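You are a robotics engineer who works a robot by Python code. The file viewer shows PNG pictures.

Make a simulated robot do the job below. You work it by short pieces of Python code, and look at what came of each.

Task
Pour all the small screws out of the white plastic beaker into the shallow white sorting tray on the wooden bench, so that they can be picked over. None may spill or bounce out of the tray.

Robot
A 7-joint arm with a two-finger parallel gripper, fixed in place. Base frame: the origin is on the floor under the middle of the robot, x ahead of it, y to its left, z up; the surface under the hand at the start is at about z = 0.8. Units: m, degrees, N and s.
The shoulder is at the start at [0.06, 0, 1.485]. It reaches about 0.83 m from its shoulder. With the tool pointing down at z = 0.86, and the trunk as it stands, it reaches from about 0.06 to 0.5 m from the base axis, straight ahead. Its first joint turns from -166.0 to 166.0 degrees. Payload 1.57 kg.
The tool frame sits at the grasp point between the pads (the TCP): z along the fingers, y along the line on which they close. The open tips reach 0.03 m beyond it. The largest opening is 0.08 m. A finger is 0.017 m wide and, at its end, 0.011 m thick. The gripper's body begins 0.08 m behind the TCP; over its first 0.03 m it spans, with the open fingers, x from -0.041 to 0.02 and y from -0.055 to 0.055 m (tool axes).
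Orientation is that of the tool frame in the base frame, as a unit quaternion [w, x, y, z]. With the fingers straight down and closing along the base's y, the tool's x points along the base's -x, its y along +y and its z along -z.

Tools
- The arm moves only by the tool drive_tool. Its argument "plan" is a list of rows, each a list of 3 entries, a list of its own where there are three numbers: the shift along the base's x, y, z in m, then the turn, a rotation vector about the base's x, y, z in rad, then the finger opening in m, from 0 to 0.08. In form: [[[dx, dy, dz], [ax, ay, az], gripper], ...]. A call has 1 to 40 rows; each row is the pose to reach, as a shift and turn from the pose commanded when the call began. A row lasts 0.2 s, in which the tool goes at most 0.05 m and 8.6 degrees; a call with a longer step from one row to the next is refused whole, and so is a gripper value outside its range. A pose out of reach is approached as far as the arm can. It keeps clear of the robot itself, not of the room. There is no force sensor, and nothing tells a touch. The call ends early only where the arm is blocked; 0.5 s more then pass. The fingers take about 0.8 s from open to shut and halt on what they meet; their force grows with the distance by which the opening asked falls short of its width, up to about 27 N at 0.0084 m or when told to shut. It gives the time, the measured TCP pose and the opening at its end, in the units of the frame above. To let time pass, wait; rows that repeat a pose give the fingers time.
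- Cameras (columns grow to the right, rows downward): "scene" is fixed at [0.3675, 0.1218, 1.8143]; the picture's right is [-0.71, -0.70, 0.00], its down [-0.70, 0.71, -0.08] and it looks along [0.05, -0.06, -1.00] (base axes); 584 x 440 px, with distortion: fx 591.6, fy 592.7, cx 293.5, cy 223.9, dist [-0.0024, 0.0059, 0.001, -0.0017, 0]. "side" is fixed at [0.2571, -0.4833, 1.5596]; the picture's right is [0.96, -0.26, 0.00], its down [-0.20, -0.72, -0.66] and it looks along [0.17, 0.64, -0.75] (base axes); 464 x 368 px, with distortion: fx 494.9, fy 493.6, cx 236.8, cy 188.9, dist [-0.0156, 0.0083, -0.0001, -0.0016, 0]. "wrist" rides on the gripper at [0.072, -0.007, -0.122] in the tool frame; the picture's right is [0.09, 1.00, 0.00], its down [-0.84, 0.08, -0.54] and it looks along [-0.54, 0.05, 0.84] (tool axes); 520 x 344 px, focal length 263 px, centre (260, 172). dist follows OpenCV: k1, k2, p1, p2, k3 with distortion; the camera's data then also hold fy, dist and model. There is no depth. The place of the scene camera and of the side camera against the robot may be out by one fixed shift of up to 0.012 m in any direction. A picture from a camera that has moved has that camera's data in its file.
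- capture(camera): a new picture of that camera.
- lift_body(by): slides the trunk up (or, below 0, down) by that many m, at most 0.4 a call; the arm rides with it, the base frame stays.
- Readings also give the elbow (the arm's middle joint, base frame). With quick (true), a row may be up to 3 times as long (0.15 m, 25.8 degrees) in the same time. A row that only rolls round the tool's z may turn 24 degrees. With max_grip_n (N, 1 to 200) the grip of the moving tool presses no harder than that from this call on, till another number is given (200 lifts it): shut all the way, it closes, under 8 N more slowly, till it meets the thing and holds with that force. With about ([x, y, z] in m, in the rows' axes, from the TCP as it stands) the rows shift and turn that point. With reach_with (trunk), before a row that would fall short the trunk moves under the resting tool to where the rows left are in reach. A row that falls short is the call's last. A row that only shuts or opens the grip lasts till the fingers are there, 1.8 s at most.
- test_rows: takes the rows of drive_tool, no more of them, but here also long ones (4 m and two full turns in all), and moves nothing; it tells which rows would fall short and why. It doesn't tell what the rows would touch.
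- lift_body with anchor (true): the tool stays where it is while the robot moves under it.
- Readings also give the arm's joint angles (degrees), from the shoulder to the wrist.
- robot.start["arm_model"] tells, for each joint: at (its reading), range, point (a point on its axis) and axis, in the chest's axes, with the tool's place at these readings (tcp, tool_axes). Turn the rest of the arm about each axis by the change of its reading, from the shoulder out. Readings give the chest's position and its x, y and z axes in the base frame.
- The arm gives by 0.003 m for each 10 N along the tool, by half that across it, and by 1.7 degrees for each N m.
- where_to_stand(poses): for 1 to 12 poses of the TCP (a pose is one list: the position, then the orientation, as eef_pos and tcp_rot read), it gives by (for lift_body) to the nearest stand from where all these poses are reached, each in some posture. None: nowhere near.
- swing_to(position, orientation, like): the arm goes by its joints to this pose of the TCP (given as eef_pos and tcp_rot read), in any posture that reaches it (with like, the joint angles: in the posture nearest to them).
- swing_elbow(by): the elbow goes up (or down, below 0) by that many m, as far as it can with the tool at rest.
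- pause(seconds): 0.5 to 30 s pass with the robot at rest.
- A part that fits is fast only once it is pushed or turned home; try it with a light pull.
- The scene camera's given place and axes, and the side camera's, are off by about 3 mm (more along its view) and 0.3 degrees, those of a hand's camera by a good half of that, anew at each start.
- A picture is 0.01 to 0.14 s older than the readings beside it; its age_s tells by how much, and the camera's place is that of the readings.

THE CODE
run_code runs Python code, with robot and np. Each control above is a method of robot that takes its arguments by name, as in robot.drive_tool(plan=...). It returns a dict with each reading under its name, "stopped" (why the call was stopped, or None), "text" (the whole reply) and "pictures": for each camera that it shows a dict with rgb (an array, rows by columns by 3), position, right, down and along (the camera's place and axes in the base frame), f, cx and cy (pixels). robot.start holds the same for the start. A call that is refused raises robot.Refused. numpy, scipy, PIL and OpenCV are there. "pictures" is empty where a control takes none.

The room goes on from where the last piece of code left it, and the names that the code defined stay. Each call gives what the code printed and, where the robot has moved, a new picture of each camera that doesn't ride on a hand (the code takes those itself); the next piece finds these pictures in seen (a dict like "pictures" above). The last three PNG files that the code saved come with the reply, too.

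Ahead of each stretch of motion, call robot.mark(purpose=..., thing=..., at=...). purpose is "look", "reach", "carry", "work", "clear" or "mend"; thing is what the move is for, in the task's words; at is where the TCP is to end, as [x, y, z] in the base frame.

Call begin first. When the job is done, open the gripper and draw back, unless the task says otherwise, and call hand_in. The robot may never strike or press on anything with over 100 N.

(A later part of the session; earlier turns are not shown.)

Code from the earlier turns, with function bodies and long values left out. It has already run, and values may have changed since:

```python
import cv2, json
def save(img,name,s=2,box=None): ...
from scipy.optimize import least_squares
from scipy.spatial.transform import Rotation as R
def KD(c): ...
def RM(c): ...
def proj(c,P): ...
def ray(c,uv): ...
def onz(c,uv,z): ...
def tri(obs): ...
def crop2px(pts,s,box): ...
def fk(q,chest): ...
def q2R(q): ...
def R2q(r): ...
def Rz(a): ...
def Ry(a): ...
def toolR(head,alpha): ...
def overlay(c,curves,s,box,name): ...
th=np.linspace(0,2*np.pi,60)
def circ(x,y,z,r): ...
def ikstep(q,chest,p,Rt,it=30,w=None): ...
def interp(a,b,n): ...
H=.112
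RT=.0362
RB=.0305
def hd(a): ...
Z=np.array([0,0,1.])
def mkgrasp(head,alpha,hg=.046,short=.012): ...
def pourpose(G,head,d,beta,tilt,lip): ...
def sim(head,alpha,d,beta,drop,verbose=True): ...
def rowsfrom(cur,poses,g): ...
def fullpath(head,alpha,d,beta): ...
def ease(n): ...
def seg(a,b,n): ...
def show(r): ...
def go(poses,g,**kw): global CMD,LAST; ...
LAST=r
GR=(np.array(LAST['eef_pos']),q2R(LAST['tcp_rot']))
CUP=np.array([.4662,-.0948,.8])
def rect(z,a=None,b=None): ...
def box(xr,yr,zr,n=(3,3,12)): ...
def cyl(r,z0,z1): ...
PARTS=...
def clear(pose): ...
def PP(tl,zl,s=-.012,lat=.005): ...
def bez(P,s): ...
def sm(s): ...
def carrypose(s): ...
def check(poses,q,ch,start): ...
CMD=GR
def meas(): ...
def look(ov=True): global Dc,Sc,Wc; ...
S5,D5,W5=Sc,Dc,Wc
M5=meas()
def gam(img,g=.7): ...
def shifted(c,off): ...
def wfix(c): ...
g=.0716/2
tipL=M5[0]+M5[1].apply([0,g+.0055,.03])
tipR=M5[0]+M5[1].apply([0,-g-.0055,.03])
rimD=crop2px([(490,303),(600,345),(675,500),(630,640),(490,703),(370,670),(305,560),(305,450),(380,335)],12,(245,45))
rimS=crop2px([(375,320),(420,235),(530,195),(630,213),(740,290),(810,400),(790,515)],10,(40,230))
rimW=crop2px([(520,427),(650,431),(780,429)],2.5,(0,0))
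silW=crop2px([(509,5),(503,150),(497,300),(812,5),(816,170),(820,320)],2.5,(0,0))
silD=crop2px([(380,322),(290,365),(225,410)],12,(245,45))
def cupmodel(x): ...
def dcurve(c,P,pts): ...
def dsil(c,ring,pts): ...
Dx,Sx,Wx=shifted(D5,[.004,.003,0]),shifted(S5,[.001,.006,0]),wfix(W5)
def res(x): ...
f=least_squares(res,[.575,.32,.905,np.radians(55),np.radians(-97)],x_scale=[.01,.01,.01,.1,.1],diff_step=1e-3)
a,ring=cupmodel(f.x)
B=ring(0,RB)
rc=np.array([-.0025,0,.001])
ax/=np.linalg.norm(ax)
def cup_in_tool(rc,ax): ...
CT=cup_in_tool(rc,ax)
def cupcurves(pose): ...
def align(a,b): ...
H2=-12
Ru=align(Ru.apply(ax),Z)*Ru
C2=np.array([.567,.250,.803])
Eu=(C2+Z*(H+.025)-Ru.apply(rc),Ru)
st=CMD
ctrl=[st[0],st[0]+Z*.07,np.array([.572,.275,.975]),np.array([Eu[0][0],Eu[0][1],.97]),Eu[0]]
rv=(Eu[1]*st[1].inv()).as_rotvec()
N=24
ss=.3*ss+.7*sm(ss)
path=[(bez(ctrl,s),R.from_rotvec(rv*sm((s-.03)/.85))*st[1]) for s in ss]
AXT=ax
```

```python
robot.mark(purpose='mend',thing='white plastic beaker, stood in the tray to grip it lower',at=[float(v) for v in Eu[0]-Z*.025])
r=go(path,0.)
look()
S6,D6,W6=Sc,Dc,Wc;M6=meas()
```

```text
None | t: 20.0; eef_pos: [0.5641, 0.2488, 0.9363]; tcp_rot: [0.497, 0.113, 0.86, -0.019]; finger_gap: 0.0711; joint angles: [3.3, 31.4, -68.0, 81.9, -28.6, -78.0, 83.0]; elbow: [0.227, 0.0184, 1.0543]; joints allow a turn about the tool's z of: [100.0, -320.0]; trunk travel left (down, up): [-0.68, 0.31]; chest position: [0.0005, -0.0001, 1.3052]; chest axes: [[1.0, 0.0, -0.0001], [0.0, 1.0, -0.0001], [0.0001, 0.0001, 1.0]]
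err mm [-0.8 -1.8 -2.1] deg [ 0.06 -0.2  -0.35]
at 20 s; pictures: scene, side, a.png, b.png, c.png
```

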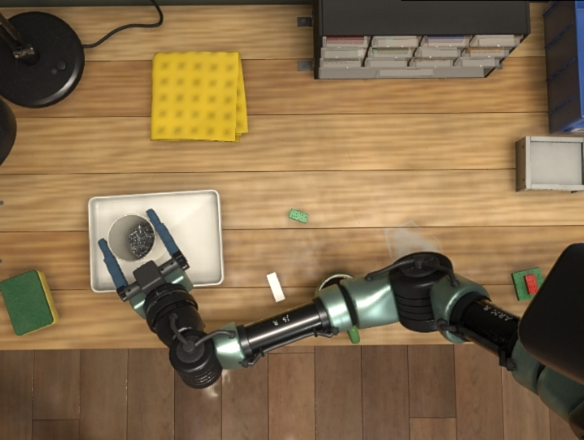

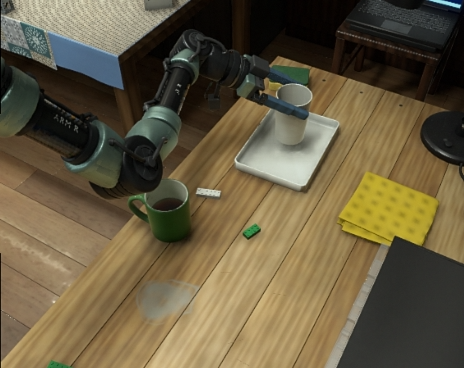

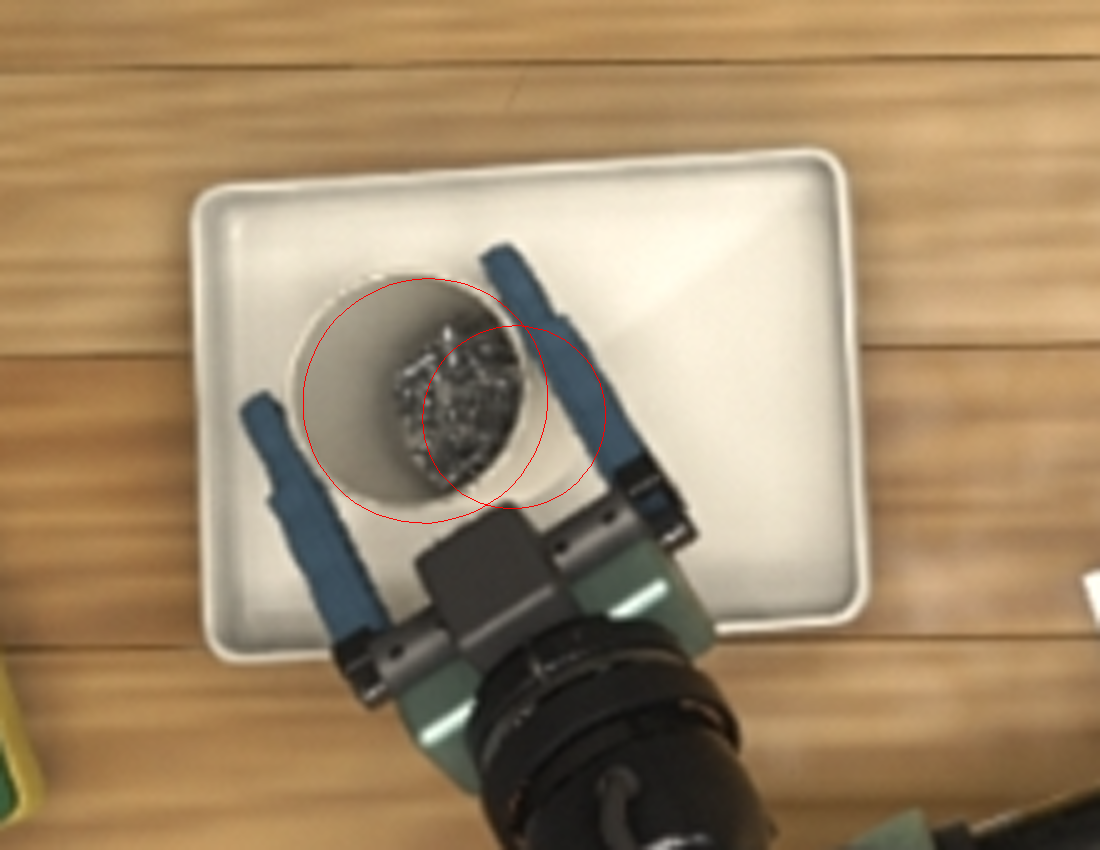

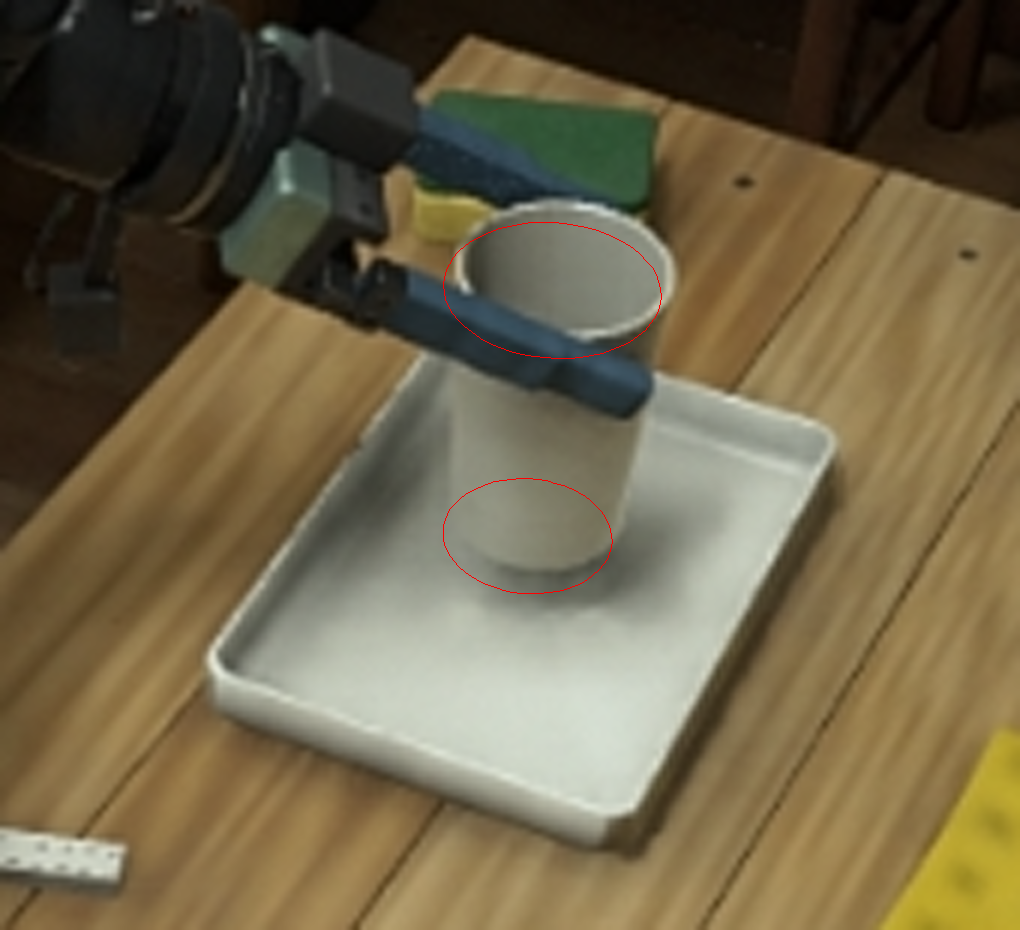

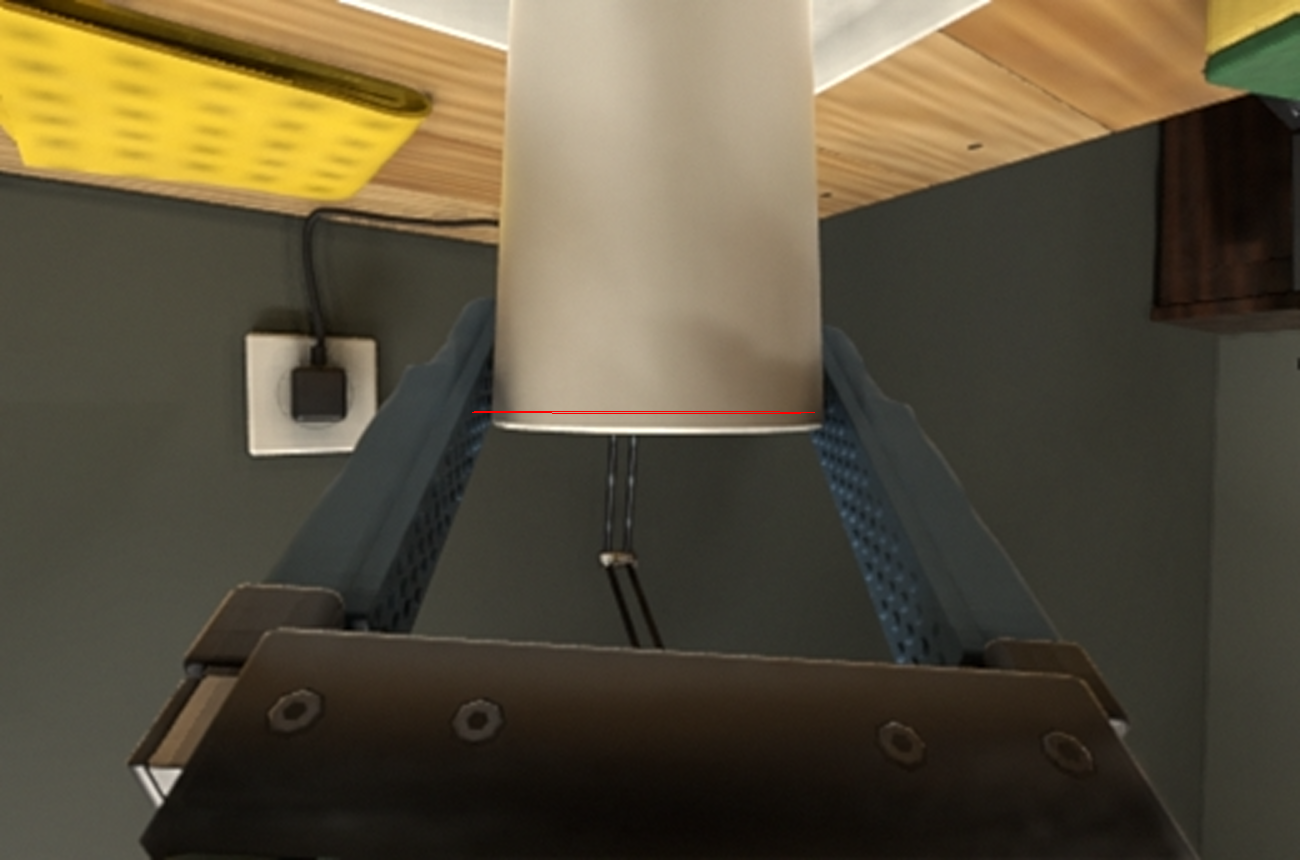

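```python
dn=(CMD[0]-Z*.025,CMD[1])
r=go(seg(CMD,dn,5)+[dn,dn],[0.]*6+[.08])
look(False)
M7=meas();S7,D7,W7=Sc,Dc,Wc
C2=np.r_[(M7[0]+hd(H2)*.0075)[:2],.803];print(C2)
cv=[circ(*C2[:2],.803,RB),circ(*C2[:2],.803+H,.0365)]
overlay(shifted(Sc,[.001,.006,0]),cv,5,(50,160,270,330),'a.png');overlay(shifted(Dc,[.004,.003,0]),cv,6,(200,50,370,205),'b.png');overlay(wfix(Wc),cv,2.5,(0,0,520,344),'c.png')
```

```text
None | t: 21.7; eef_pos: [0.5664, 0.2505, 0.9111]; tcp_rot: [0.499, 0.111, 0.859, -0.021]; finger_gap: 0.0798; joint angles: [1.7, 30.9, -68.1, 76.6, -30.5, -74.7, 86.7]; elbow: [0.2247, 0.0239, 1.055]; joints allow a turn about the tool's z of: [90.0, -320.0]; trunk travel left (down, up): [-0.68, 0.31]; chest position: [0.0004, -0.0002, 1.3052]; chest axes: [[1.0, 0.0, 0.0], [0.0, 1.0, 0.0], [0.0, 0.0, 1.0]]
err mm [ 1.5 -0.1 -2.3] deg [-0.28 -0.42 -0.27]
[0.57373611 0.24894066 0.803     ]
at 22 s; pictures: scene, side, a.png, b.png, c.png
```

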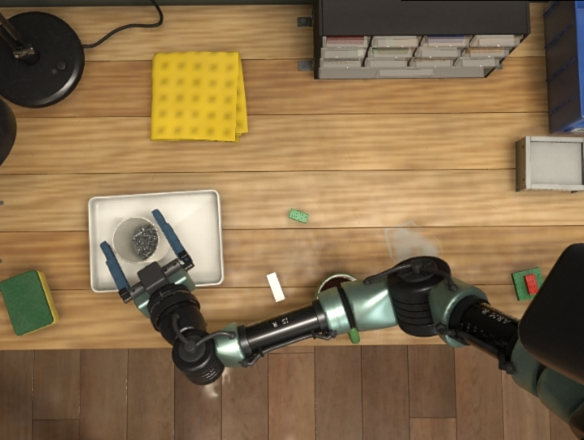

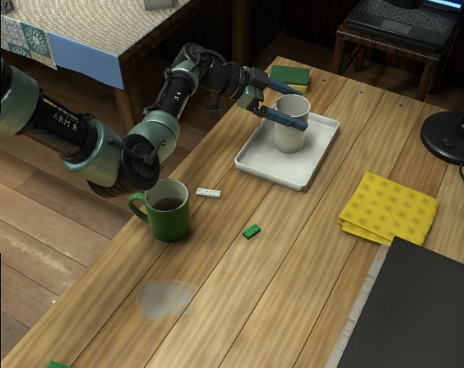

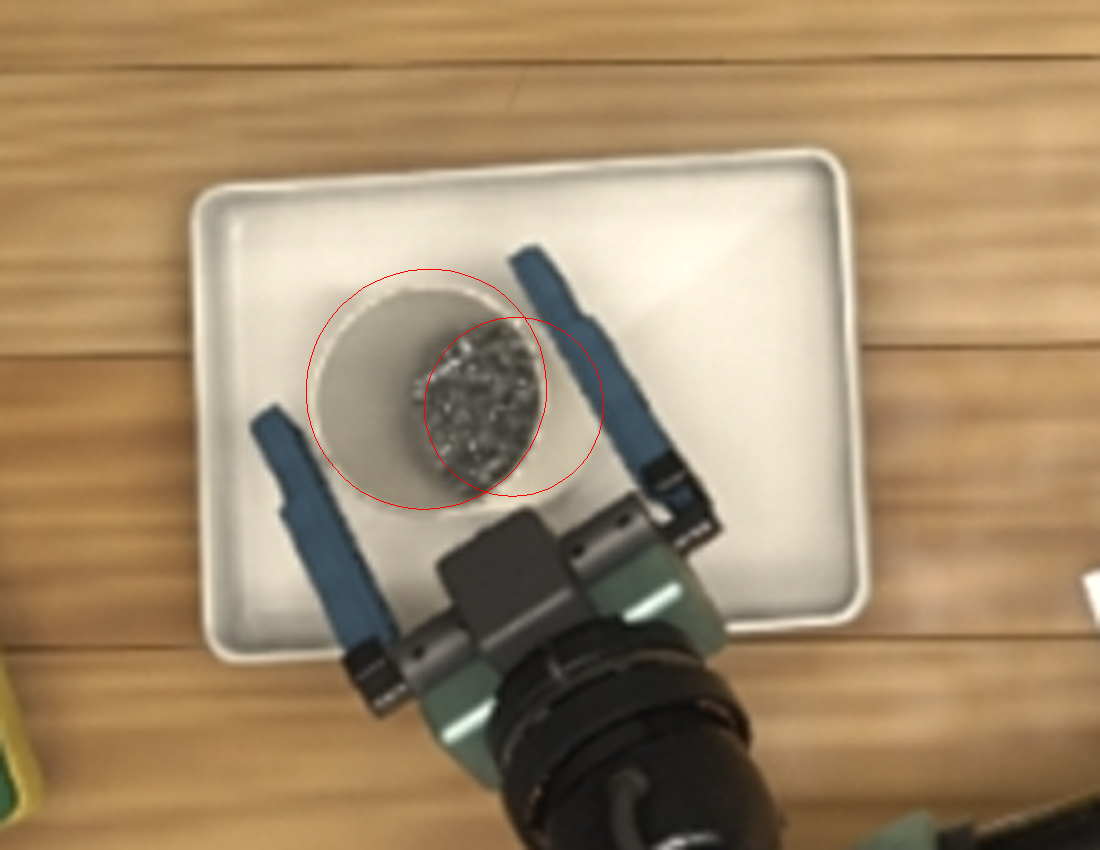

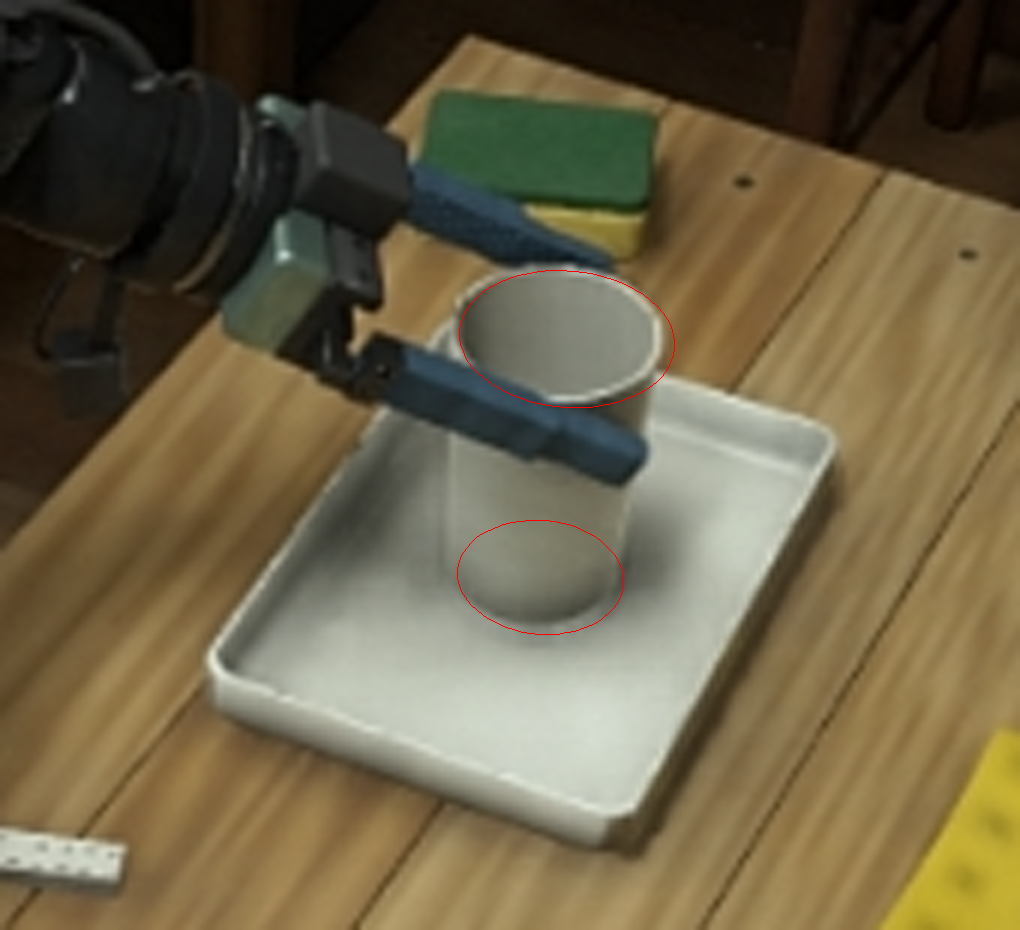

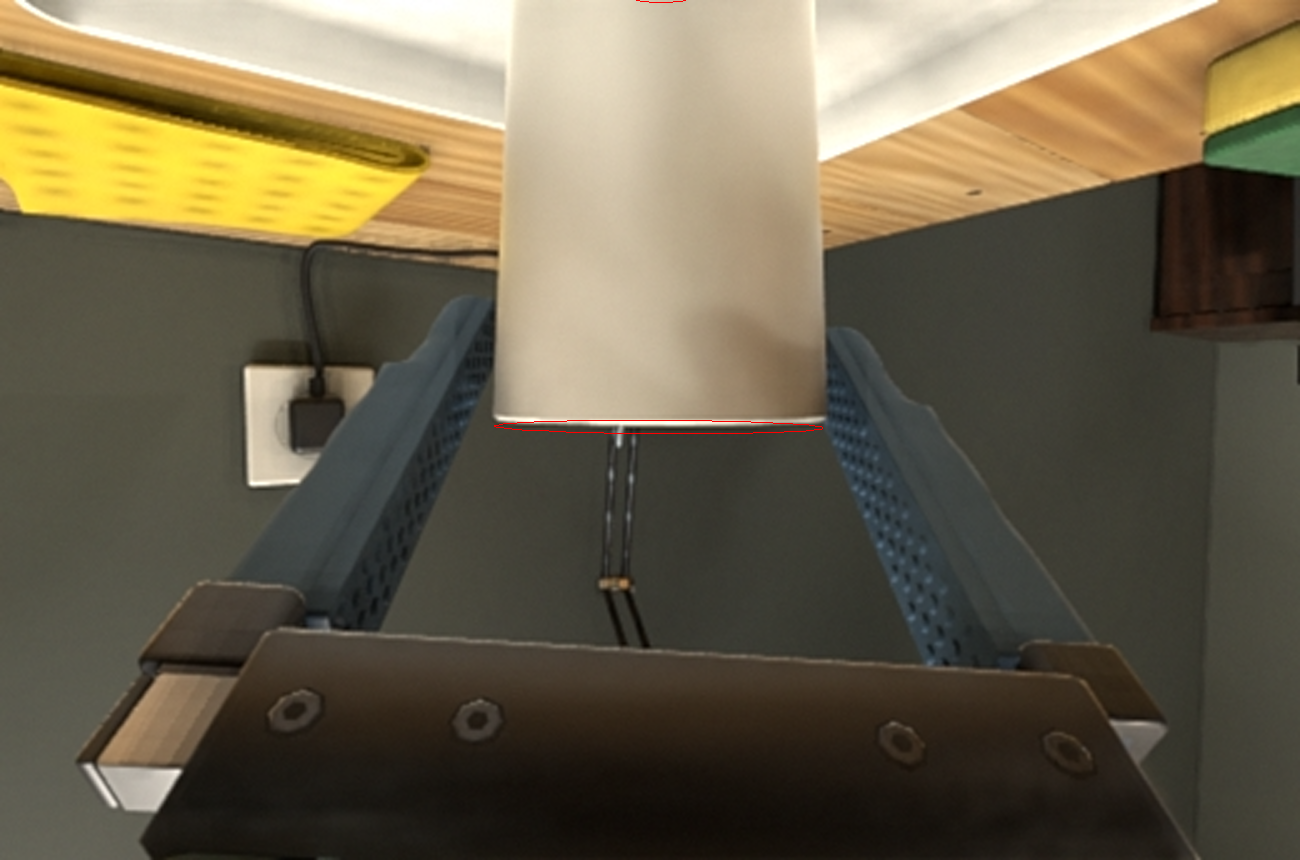

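```python
C2=np.array([.5722,.2497,.8025])
R2=toolR(H2,30);G2=(C2+Z*.047-.012*R2.apply(Z),R2);print(G2[0])
robot.mark(purpose='mend',thing='white plastic beaker, gripped anew lower down',at=[float(v) for v in G2[0]])
G2c=(G2[0]+Z*.002,G2[1])
r=go(seg(CMD,G2c,7)+[G2c,G2c,G2c,G2c],[.08]*8+[0.]*3)
look(False)
M8=meas();S8,D8,W8=Sc,Dc,Wc
cv=[circ(*C2[:2],.8025,RB),circ(*C2[:2],.8025+H,.0365)]
overlay(shifted(Sc,[.001,.006,0]),cv,5,(50,160,270,330),'a.png');overlay(shifted(Dc,[.004,.003,0]),cv,6,(200,50,370,205),'b.png');overlay(wfix(Wc),cv,2.5,(0,0,520,344),'c.png')
```

```text
[0.56203479 0.25186068 0.8555    ]
None | t: 24.7; eef_pos: [0.5616, 0.2492, 0.8557]; tcp_rot: [0.5, 0.091, 0.86, -0.052]; finger_gap: 0.0656; joint angles: [-5.1, 31.8, -67.7, 62.7, -32.6, -70.5, 93.4]; elbow: [0.2259, 0.0455, 1.057]; joints allow a turn about the tool's z of: [80.0, -310.0]; trunk travel left (down, up): [-0.68, 0.31]; chest position: [0.0004, -0.0002, 1.3052]; chest axes: [[1.0, 0.0, 0.0], [0.0, 1.0, 0.0], [0.0, 0.0, 1.0]]
err mm [-0.4 -2.7 -1.8] deg [ 0.02 -0.35 -0.03]
at 25 s; pictures: scene, side, a.png, b.png, c.png
```

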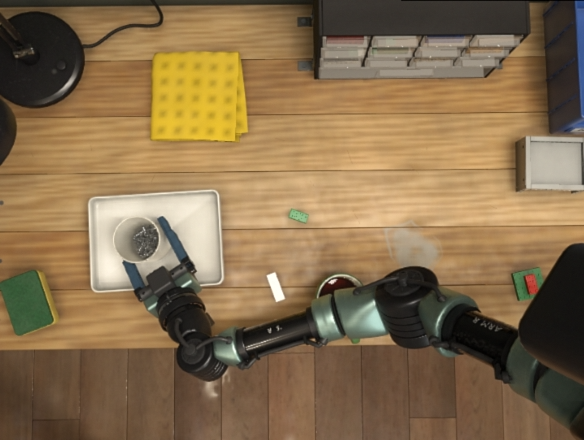

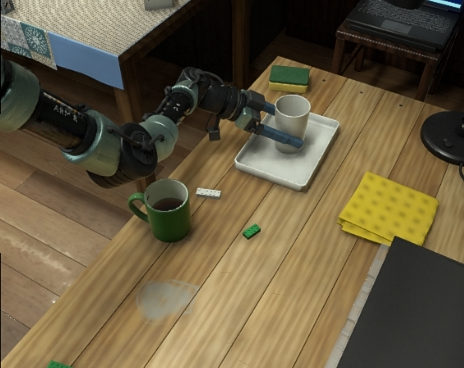

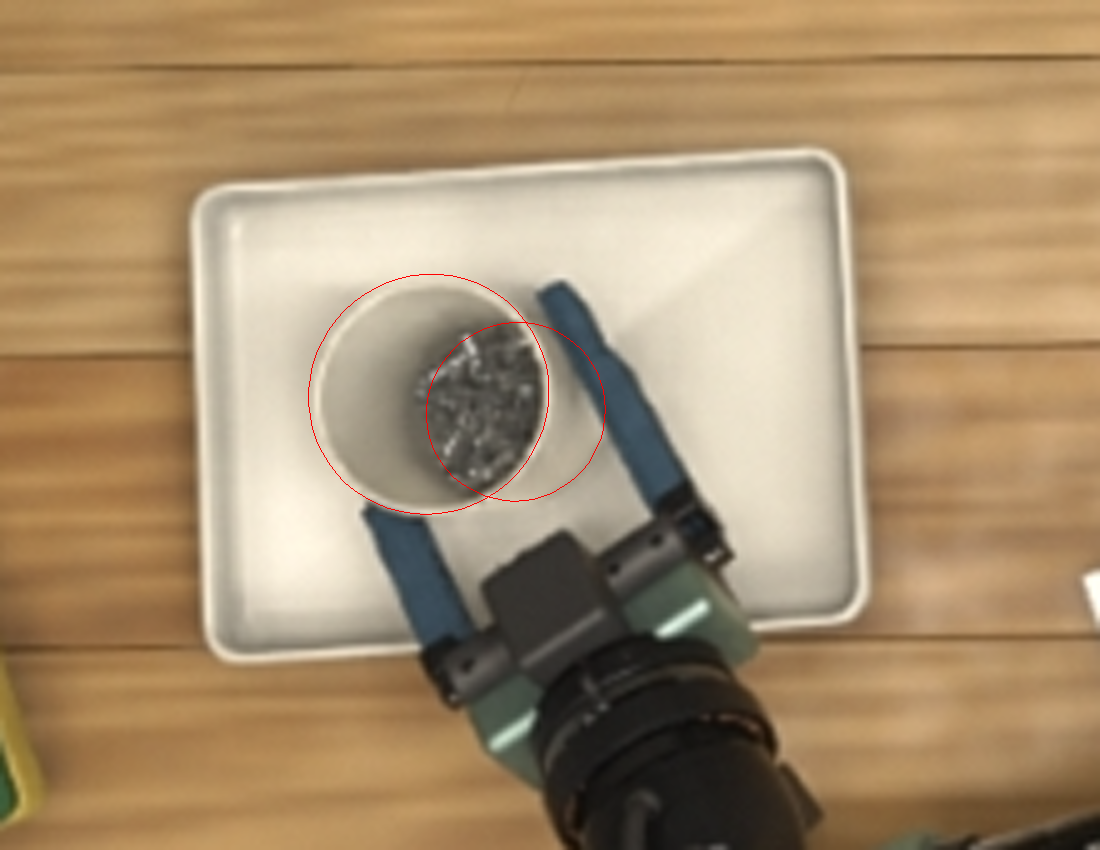

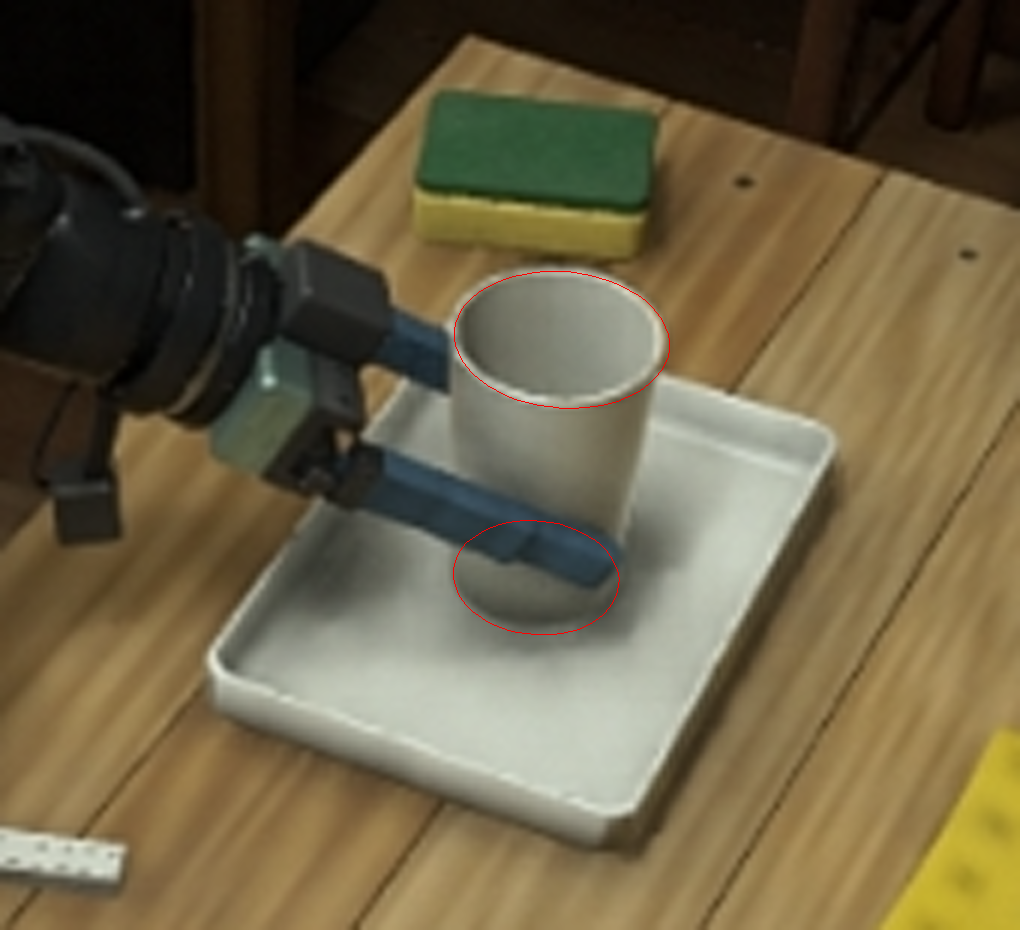

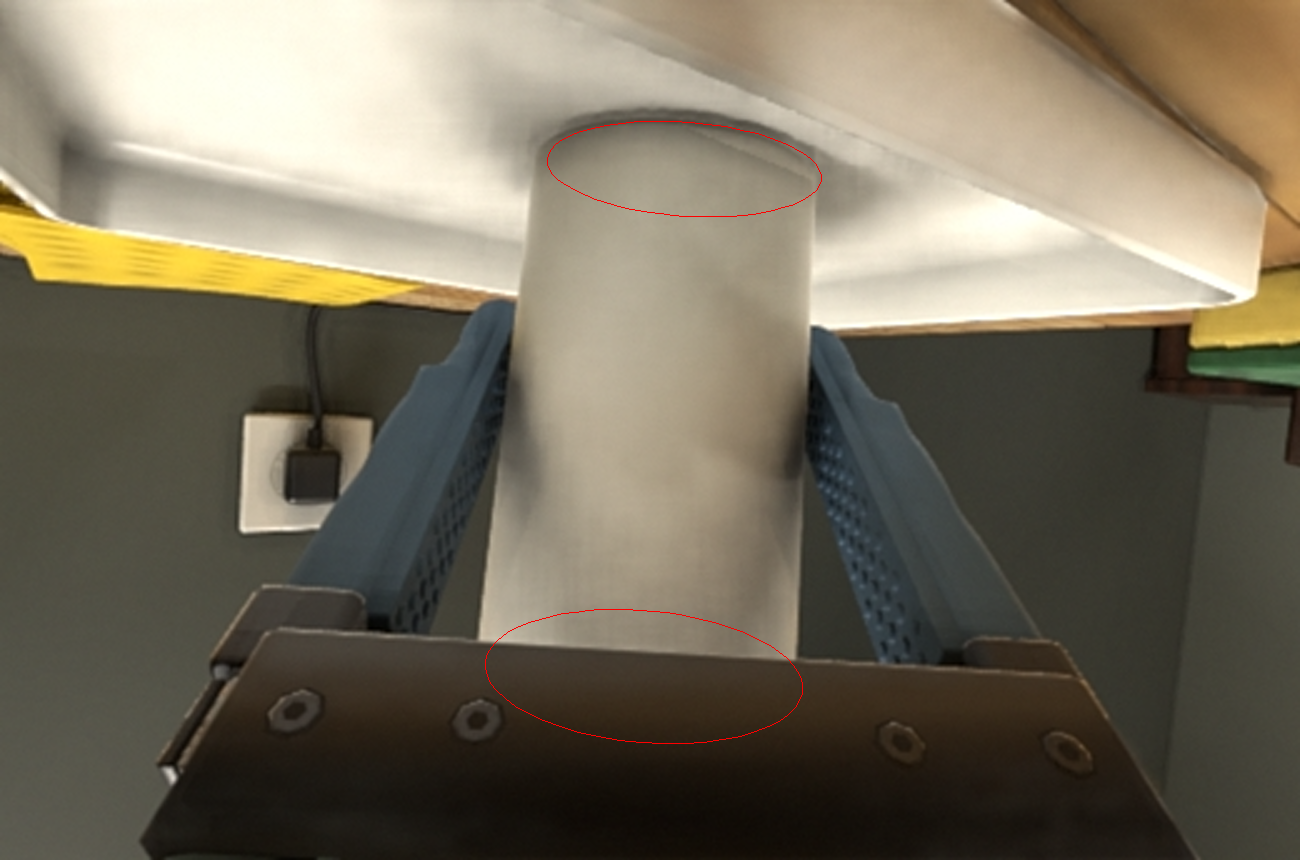

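```python
GR0=GR;CUP0=CUP.copy()
GR=M8;HEAD=H2
CUP=np.r_[(GR[0]+hd(H2)*.0098)[:2],.8025];RT=.0365;print(CUP)
robot.mark(purpose='work',thing='pour the screws from the beaker into the tray',at=[.575,.30,.89])
up=(CMD[0]+np.array([.001,.008,.042]),CMD[1])
r=go(seg(CMD,up,6),0.)
CT=[GR[1].inv().apply(circ(*CUP[:2],CUP[2]+h,RB+(RT-RB)*h/H)-GR[0]) for h in np.linspace(0,H,20)];PARTS['cup']=np.vstack(CT);AXT=GR[1].inv().apply(Z)
def look(ov=True):
    global Wc,Sc,Dc
    Wc=robot.capture(camera='wrist')['pictures']['wrist'];Sc=robot.capture(camera='scene')['pictures']['scene'];Dc=robot.capture(camera='side')['pictures']['side']
    cv=cupcurves(meas()) if ov else []
    overlay(shifted(Sc,[.0,.007,0]),cv,5,(50,160,270,330),'a.png');overlay(shifted(Dc,[.004,.006,0]),cv,6,(200,50,370,205),'b.png');overlay(wfix(Wc),cv,2.5,(0,0,520,344),'c.png')
look()
```

```text
[0.57118585 0.24716247 0.8025    ]
None | t: 26.2; eef_pos: [0.5646, 0.2587, 0.8982]; tcp_rot: [0.499, 0.092, 0.86, -0.052]; finger_gap: 0.0656; joint angles: [-2.8, 33.1, -68.2, 71.2, -29.8, -76.1, 87.4]; elbow: [0.2322, 0.0331, 1.0614]; joints allow a turn about the tool's z of: [90.0, -310.0]; trunk travel left (down, up): [-0.68, 0.31]; chest position: [0.0005, -0.0002, 1.3053]; chest axes: [[1.0, 0.0, -0.0001], [0.0, 1.0, 0.0], [0.0001, 0.0, 1.0]]
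err mm [ 1.6 -1.2 -1.3] deg [ 0.08 -0.26 -0.13]
at 26 s; pictures: scene, side, a.png, b.png, c.png
```

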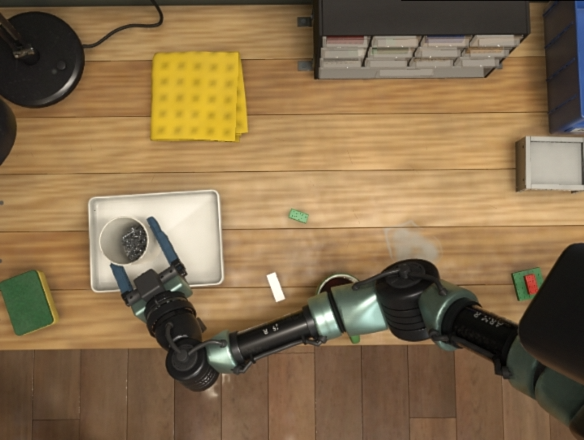

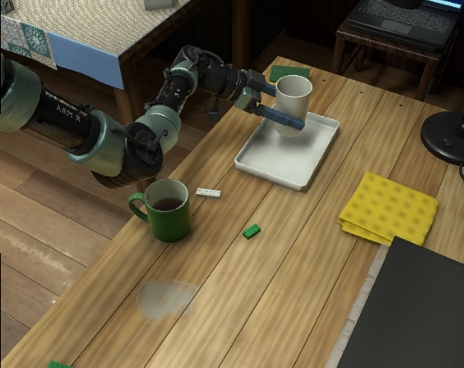

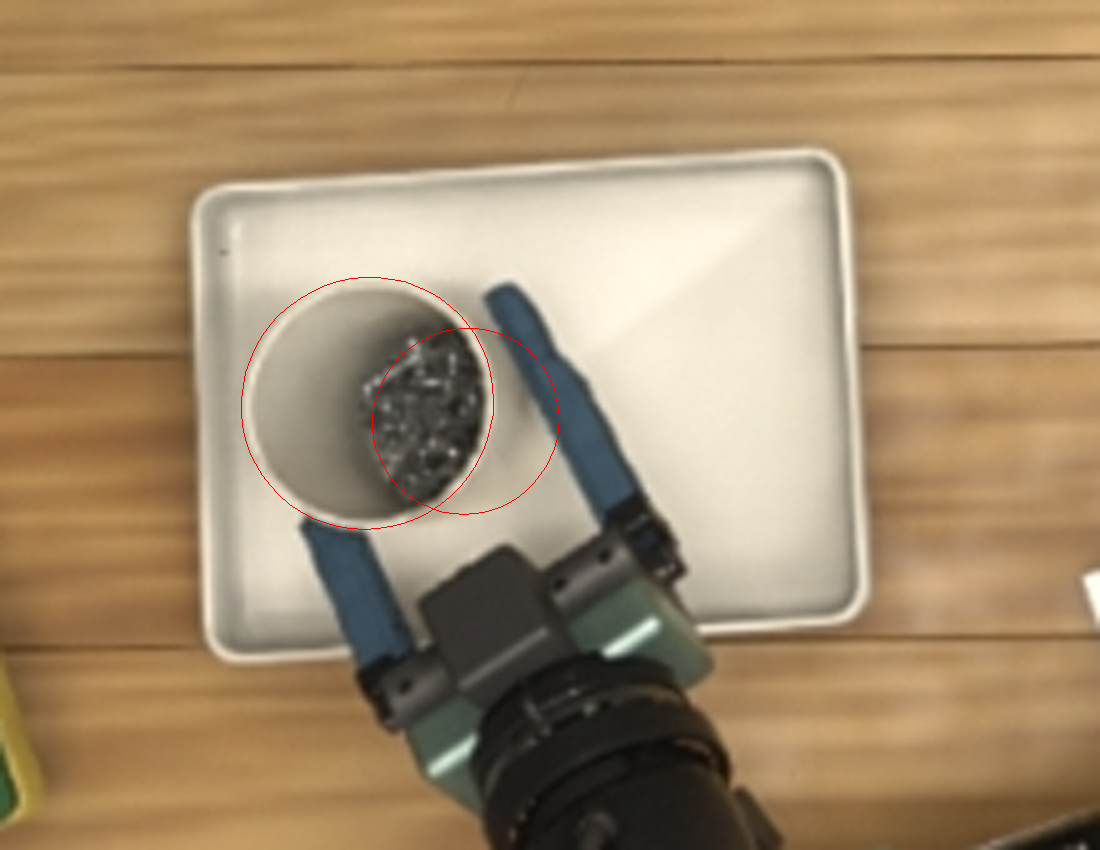

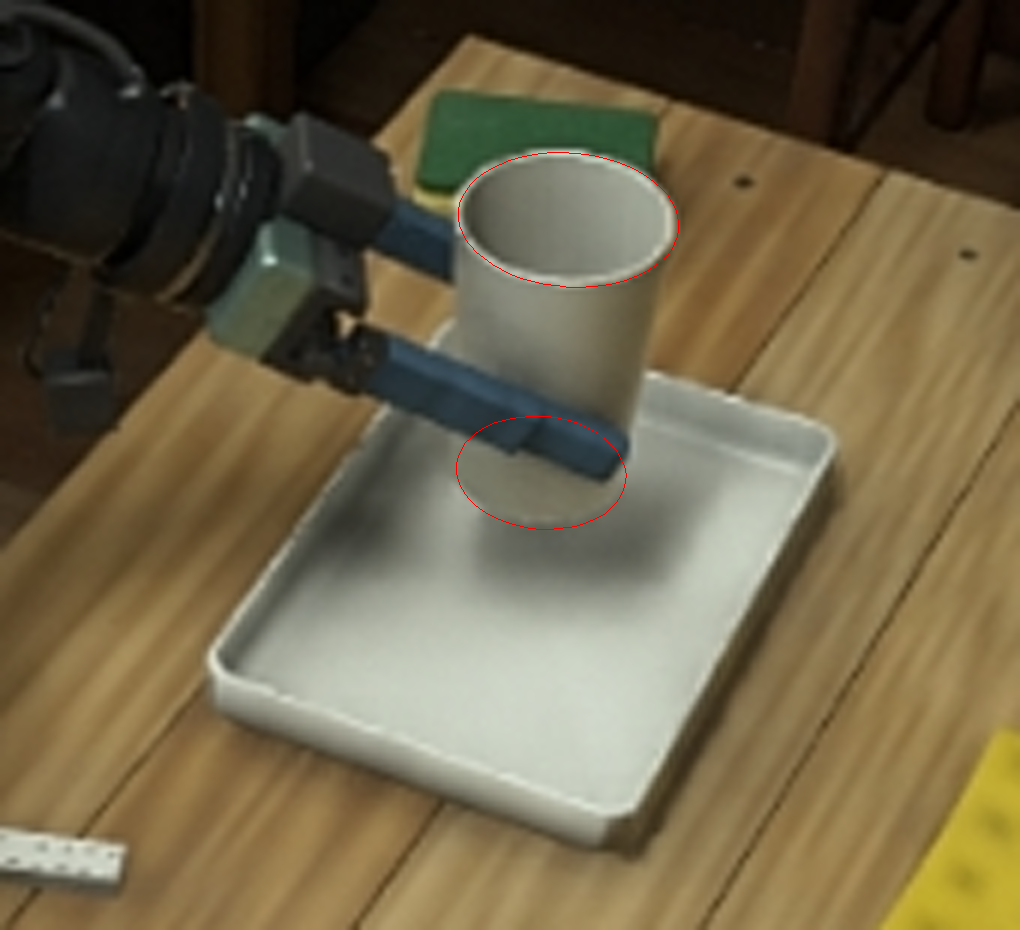

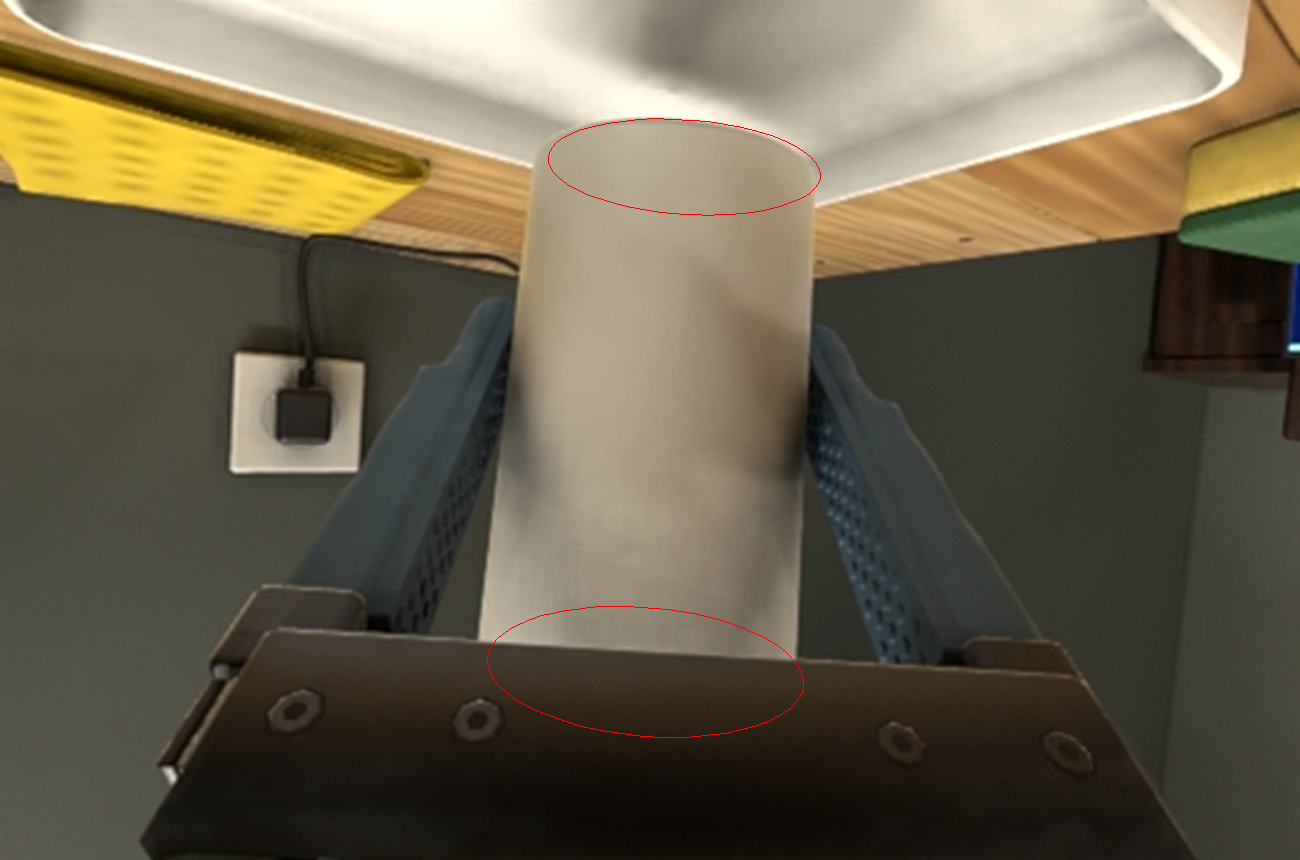

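```python
CMD=(CMD[0]-np.array([0,.001,.0015]),CMD[1])   # standing offset of the arm against its aim
TC=np.array([.5675,.2415,.8])
E=PP(80,.856)
st=CMD
ctrl=[st[0],st[0]+np.array([.003,.02,.012]),E[0]+np.array([-.002,-.005,.022]),E[0]]
rv=(E[1]*st[1].inv()).as_rotvec()
N=22;ss=np.linspace(0,1,N+1)[1:];ss=.4*ss+.6*sm(ss)
path=[(bez(ctrl,s),R.from_rotvec(rv*s)*st[1]) for s in ss]
pour=[PP(*a) for a in((85,.848),(90,.840),(95,.833),(100,.827),(105,.823),(110,.821),(120,.822,-.025),(130,.827,-.035),(138,.833,-.04))]
check(path+pour,LAST['joint angles'],np.array(LAST['chest position']),st)
print(robot.test_rows(plan=rowsfrom(CMD,path+pour,0.))['text'])
```

```text
[0.563 0.26  0.899] tilt 2 step 0.002 2.1 [ -4.  33. -67.  71. -29. -77.  88.] e0.000 elb [0.23 0.04 1.06] cup 0.039
[0.564 0.262 0.9  ] tilt 4 step 0.002 2.7 [ -4.  34. -66.  71. -27. -77.  89.] e0.000 elb [0.23 0.04 1.06] cup 0.038
[0.564 0.264 0.901] tilt 7 step 0.003 3.3 [ -5.  34. -64.  71. -25. -77.  91.] e0.000 elb [0.24 0.04 1.06] cup 0.037
[0.564 0.267 0.902] tilt 10 step 0.003 3.8 [ -6.  34. -62.  71. -23. -78.  93.] e0.000 elb [0.24 0.05 1.07] cup 0.036
[0.565 0.27  0.903] tilt 14 step 0.003 4.3 [ -7.  35. -60.  71. -21. -78.  95.] e0.000 elb [0.24 0.05 1.07] cup 0.036
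[0.566 0.274 0.904] tilt 18 step 0.004 4.7 [ -8.  35. -58.  71. -19. -78.  97.] e0.000 elb [0.24 0.05 1.07] cup 0.036
[0.567 0.277 0.905] tilt 23 step 0.004 5.0 [ -9.  36. -56.  70. -17. -78.  99.] e0.000 elb [0.24 0.06 1.07] cup 0.036
[0.568 0.282 0.906] tilt 27 step 0.004 5.3 [-10.  36. -54.  70. -14. -78. 102.] e0.000 elb [0.25 0.06 1.07] cup 0.035
[0.569 0.286 0.907] tilt 32 step 0.004 5.5 [-11.  37. -51.  70. -11. -78. 104.] e0.000 elb [0.25 0.06 1.08] cup 0.033
[0.57  0.29  0.907] tilt 36 step 0.004 5.6 [-12.  37. -49.  69.  -9. -78. 107.] e0.000 elb [0.25 0.06 1.08] cup 0.031
[0.571 0.294 0.907] tilt 41 step 0.004 5.6 [-12.  38. -47.  69.  -6. -77. 109.] e0.000 elb [0.25 0.06 1.08] cup 0.029
[0.572 0.298 0.907] tilt 46 step 0.004 5.6 [-13.  38. -45.  68.  -4. -76. 112.] e0.000 elb [0.25 0.07 1.08] cup 0.027
[0.573 0.302 0.906] tilt 51 step 0.004 5.6 [-13.  38. -42.  68.  -2. -75. 115.] e0.000 elb [0.25 0.07 1.08] cup 0.025
[0.574 0.306 0.905] tilt 55 step 0.004 5.5 [-14.  38. -40.  67.   1. -74. 117.] e0.000 elb [0.25 0.07 1.08] cup 0.023
[0.575 0.309 0.903] tilt 60 step 0.004 5.3 [-14.  38. -39.  67.   3. -73. 119.] e0.000 elb [0.25 0.07 1.08] cup 0.021
[0.575 0.312 0.901] tilt 64 step 0.003 5.0 [-14.  38. -37.  66.   5. -72. 121.] e0.000 elb [0.25 0.07 1.08] cup 0.02
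[0.576 0.314 0.9  ] tilt 67 step 0.003 4.7 [-14.  37. -35.  66.   7. -70. 123.] e0.000 elb [0.25 0.07 1.08] cup 0.019
[0.576 0.315 0.897] tilt 71 step 0.003 4.3 [-14.  37. -34.  66.   8. -69. 125.] e0.000 elb [0.25 0.06 1.08] cup 0.019
[0.577 0.317 0.895] tilt 74 step 0.002 3.8 [-14.  36. -33.  66.  10. -68. 126.] e0.000 elb [0.25 0.06 1.08] cup 0.018
[0.577 0.318 0.893] tilt 76 step 0.002 3.3 [-14.  36. -31.  66.  11. -67. 127.] e0.000 elb [0.25 0.06 1.08] cup 0.017
[0.577 0.318 0.892] tilt 78 step 0.002 2.7 [-14.  36. -31.  66.  12. -66. 128.] e0.000 elb [0.25 0.06 1.08] cup 0.017
[0.578 0.319 0.89 ] tilt 80 step 0.001 2.1 [-14.  35. -30.  65.  13. -65. 129.] e0.000 elb [0.25 0.06 1.08] cup 0.016
[0.577 0.315 0.888] tilt 85 step 0.004 5.0 [-12.  32. -29.  68.  16. -61. 127.] e0.000 elb [0.24 0.05 1.07] fing 0.016
[0.577 0.312 0.885] tilt 90 step 0.005 5.0 [-10.  29. -28.  70.  20. -57. 124.] e0.000 elb [0.23 0.04 1.06] fing 0.014
[0.576 0.308 0.883] tilt 95 step 0.005 5.0 [ -8.  27. -27.  71.  24. -54. 120.] e0.000 elb [0.22 0.03 1.05] fing 0.013
[0.576 0.303 0.882] tilt 100 step 0.005 5.0 [ -6.  24. -26.  72.  30. -50. 116.] e0.000 elb [0.21 0.03 1.04] fing 0.012
[0.575 0.298 0.882] tilt 105 step 0.005 5.0 [ -4.  22. -25.  72.  37. -47. 110.] e0.000 elb [0.2  0.02 1.04] fing 0.014
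[0.574 0.293 0.884] tilt 110 step 0.006 5.0 [ -2.  21. -24.  72.  44. -44. 104.] e0.000 elb [0.19 0.02 1.03] cup 0.017
[0.575 0.294 0.891] tilt 120 step 0.007 10.0 [ -1.  20. -23.  69.  61. -40.  92.] e0.000 elb [0.19 0.01 1.03] cup 0.018
[0.574 0.292 0.899] tilt 130 step 0.009 10.0 [ -1.  19. -20.  65.  80. -39.  76.] e0.000 elb [0.18 0.01 1.03] cup 0.023
[0.574 0.287 0.907] tilt 138 step 0.009 8.0 [ -3.  19. -16.  60.  95. -42.  64.] e0.000 elb [0.18 0.01 1.03] cup 0.029
every row is in reach
at 26 s; pictures: scene, side
```

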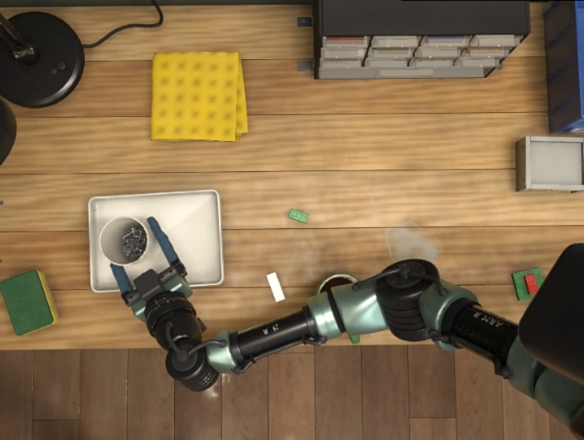

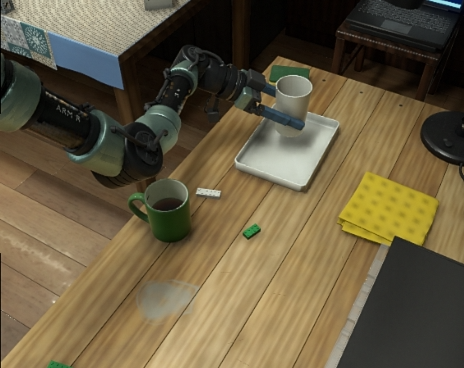

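```python
E=PP(75,.861)
ctrl=[st[0],st[0]+np.array([.003,.02,.012]),E[0]+np.array([-.002,-.005,.018]),E[0]]
rv=(E[1]*st[1].inv()).as_rotvec()
N=21;ss=np.linspace(0,1,N+1)[1:];ss=.4*ss+.6*sm(ss)
path=[(bez(ctrl,s),R.from_rotvec(rv*s)*st[1]) for s in ss]
print(min(min(clear(p).values()) for p in path))
r=go(path,0.)
look();print(clear(meas()))
```

```text
0.011833445473684923
None | t: 30.7; eef_pos: [0.5786, 0.3216, 0.889]; tcp_rot: [0.08, 0.664, 0.705, 0.235]; finger_gap: 0.0662; joint angles: [-16.8, 38.4, -29.4, 61.1, 10.4, -67.7, 130.1]; elbow: [0.2541, 0.0727, 1.0851]; joints allow a turn about the tool's z of: [50.0, -340.0]; trunk travel left (down, up): [-0.68, 0.31]; chest position: [0.0005, -0.0001, 1.3055]; chest axes: [[1.0, 0.0, -0.0001], [0.0, 1.0, -0.0001], [0.0001, 0.0001, 1.0]]
err mm [ 0.7  0.3 -0.5] deg [-0.14  0.04 -0.01]
{'cup': np.float64(0.011252836799174992), 'fing': np.float64(0.017168522805015036), 'body': np.float64(0.09849731578136478), 'wrist': np.float64(0.14854200617767155), 'cam': np.float64(0.15574700036835015)}
at 31 s; pictures: scene, side, a.png, b.png, c.png
```

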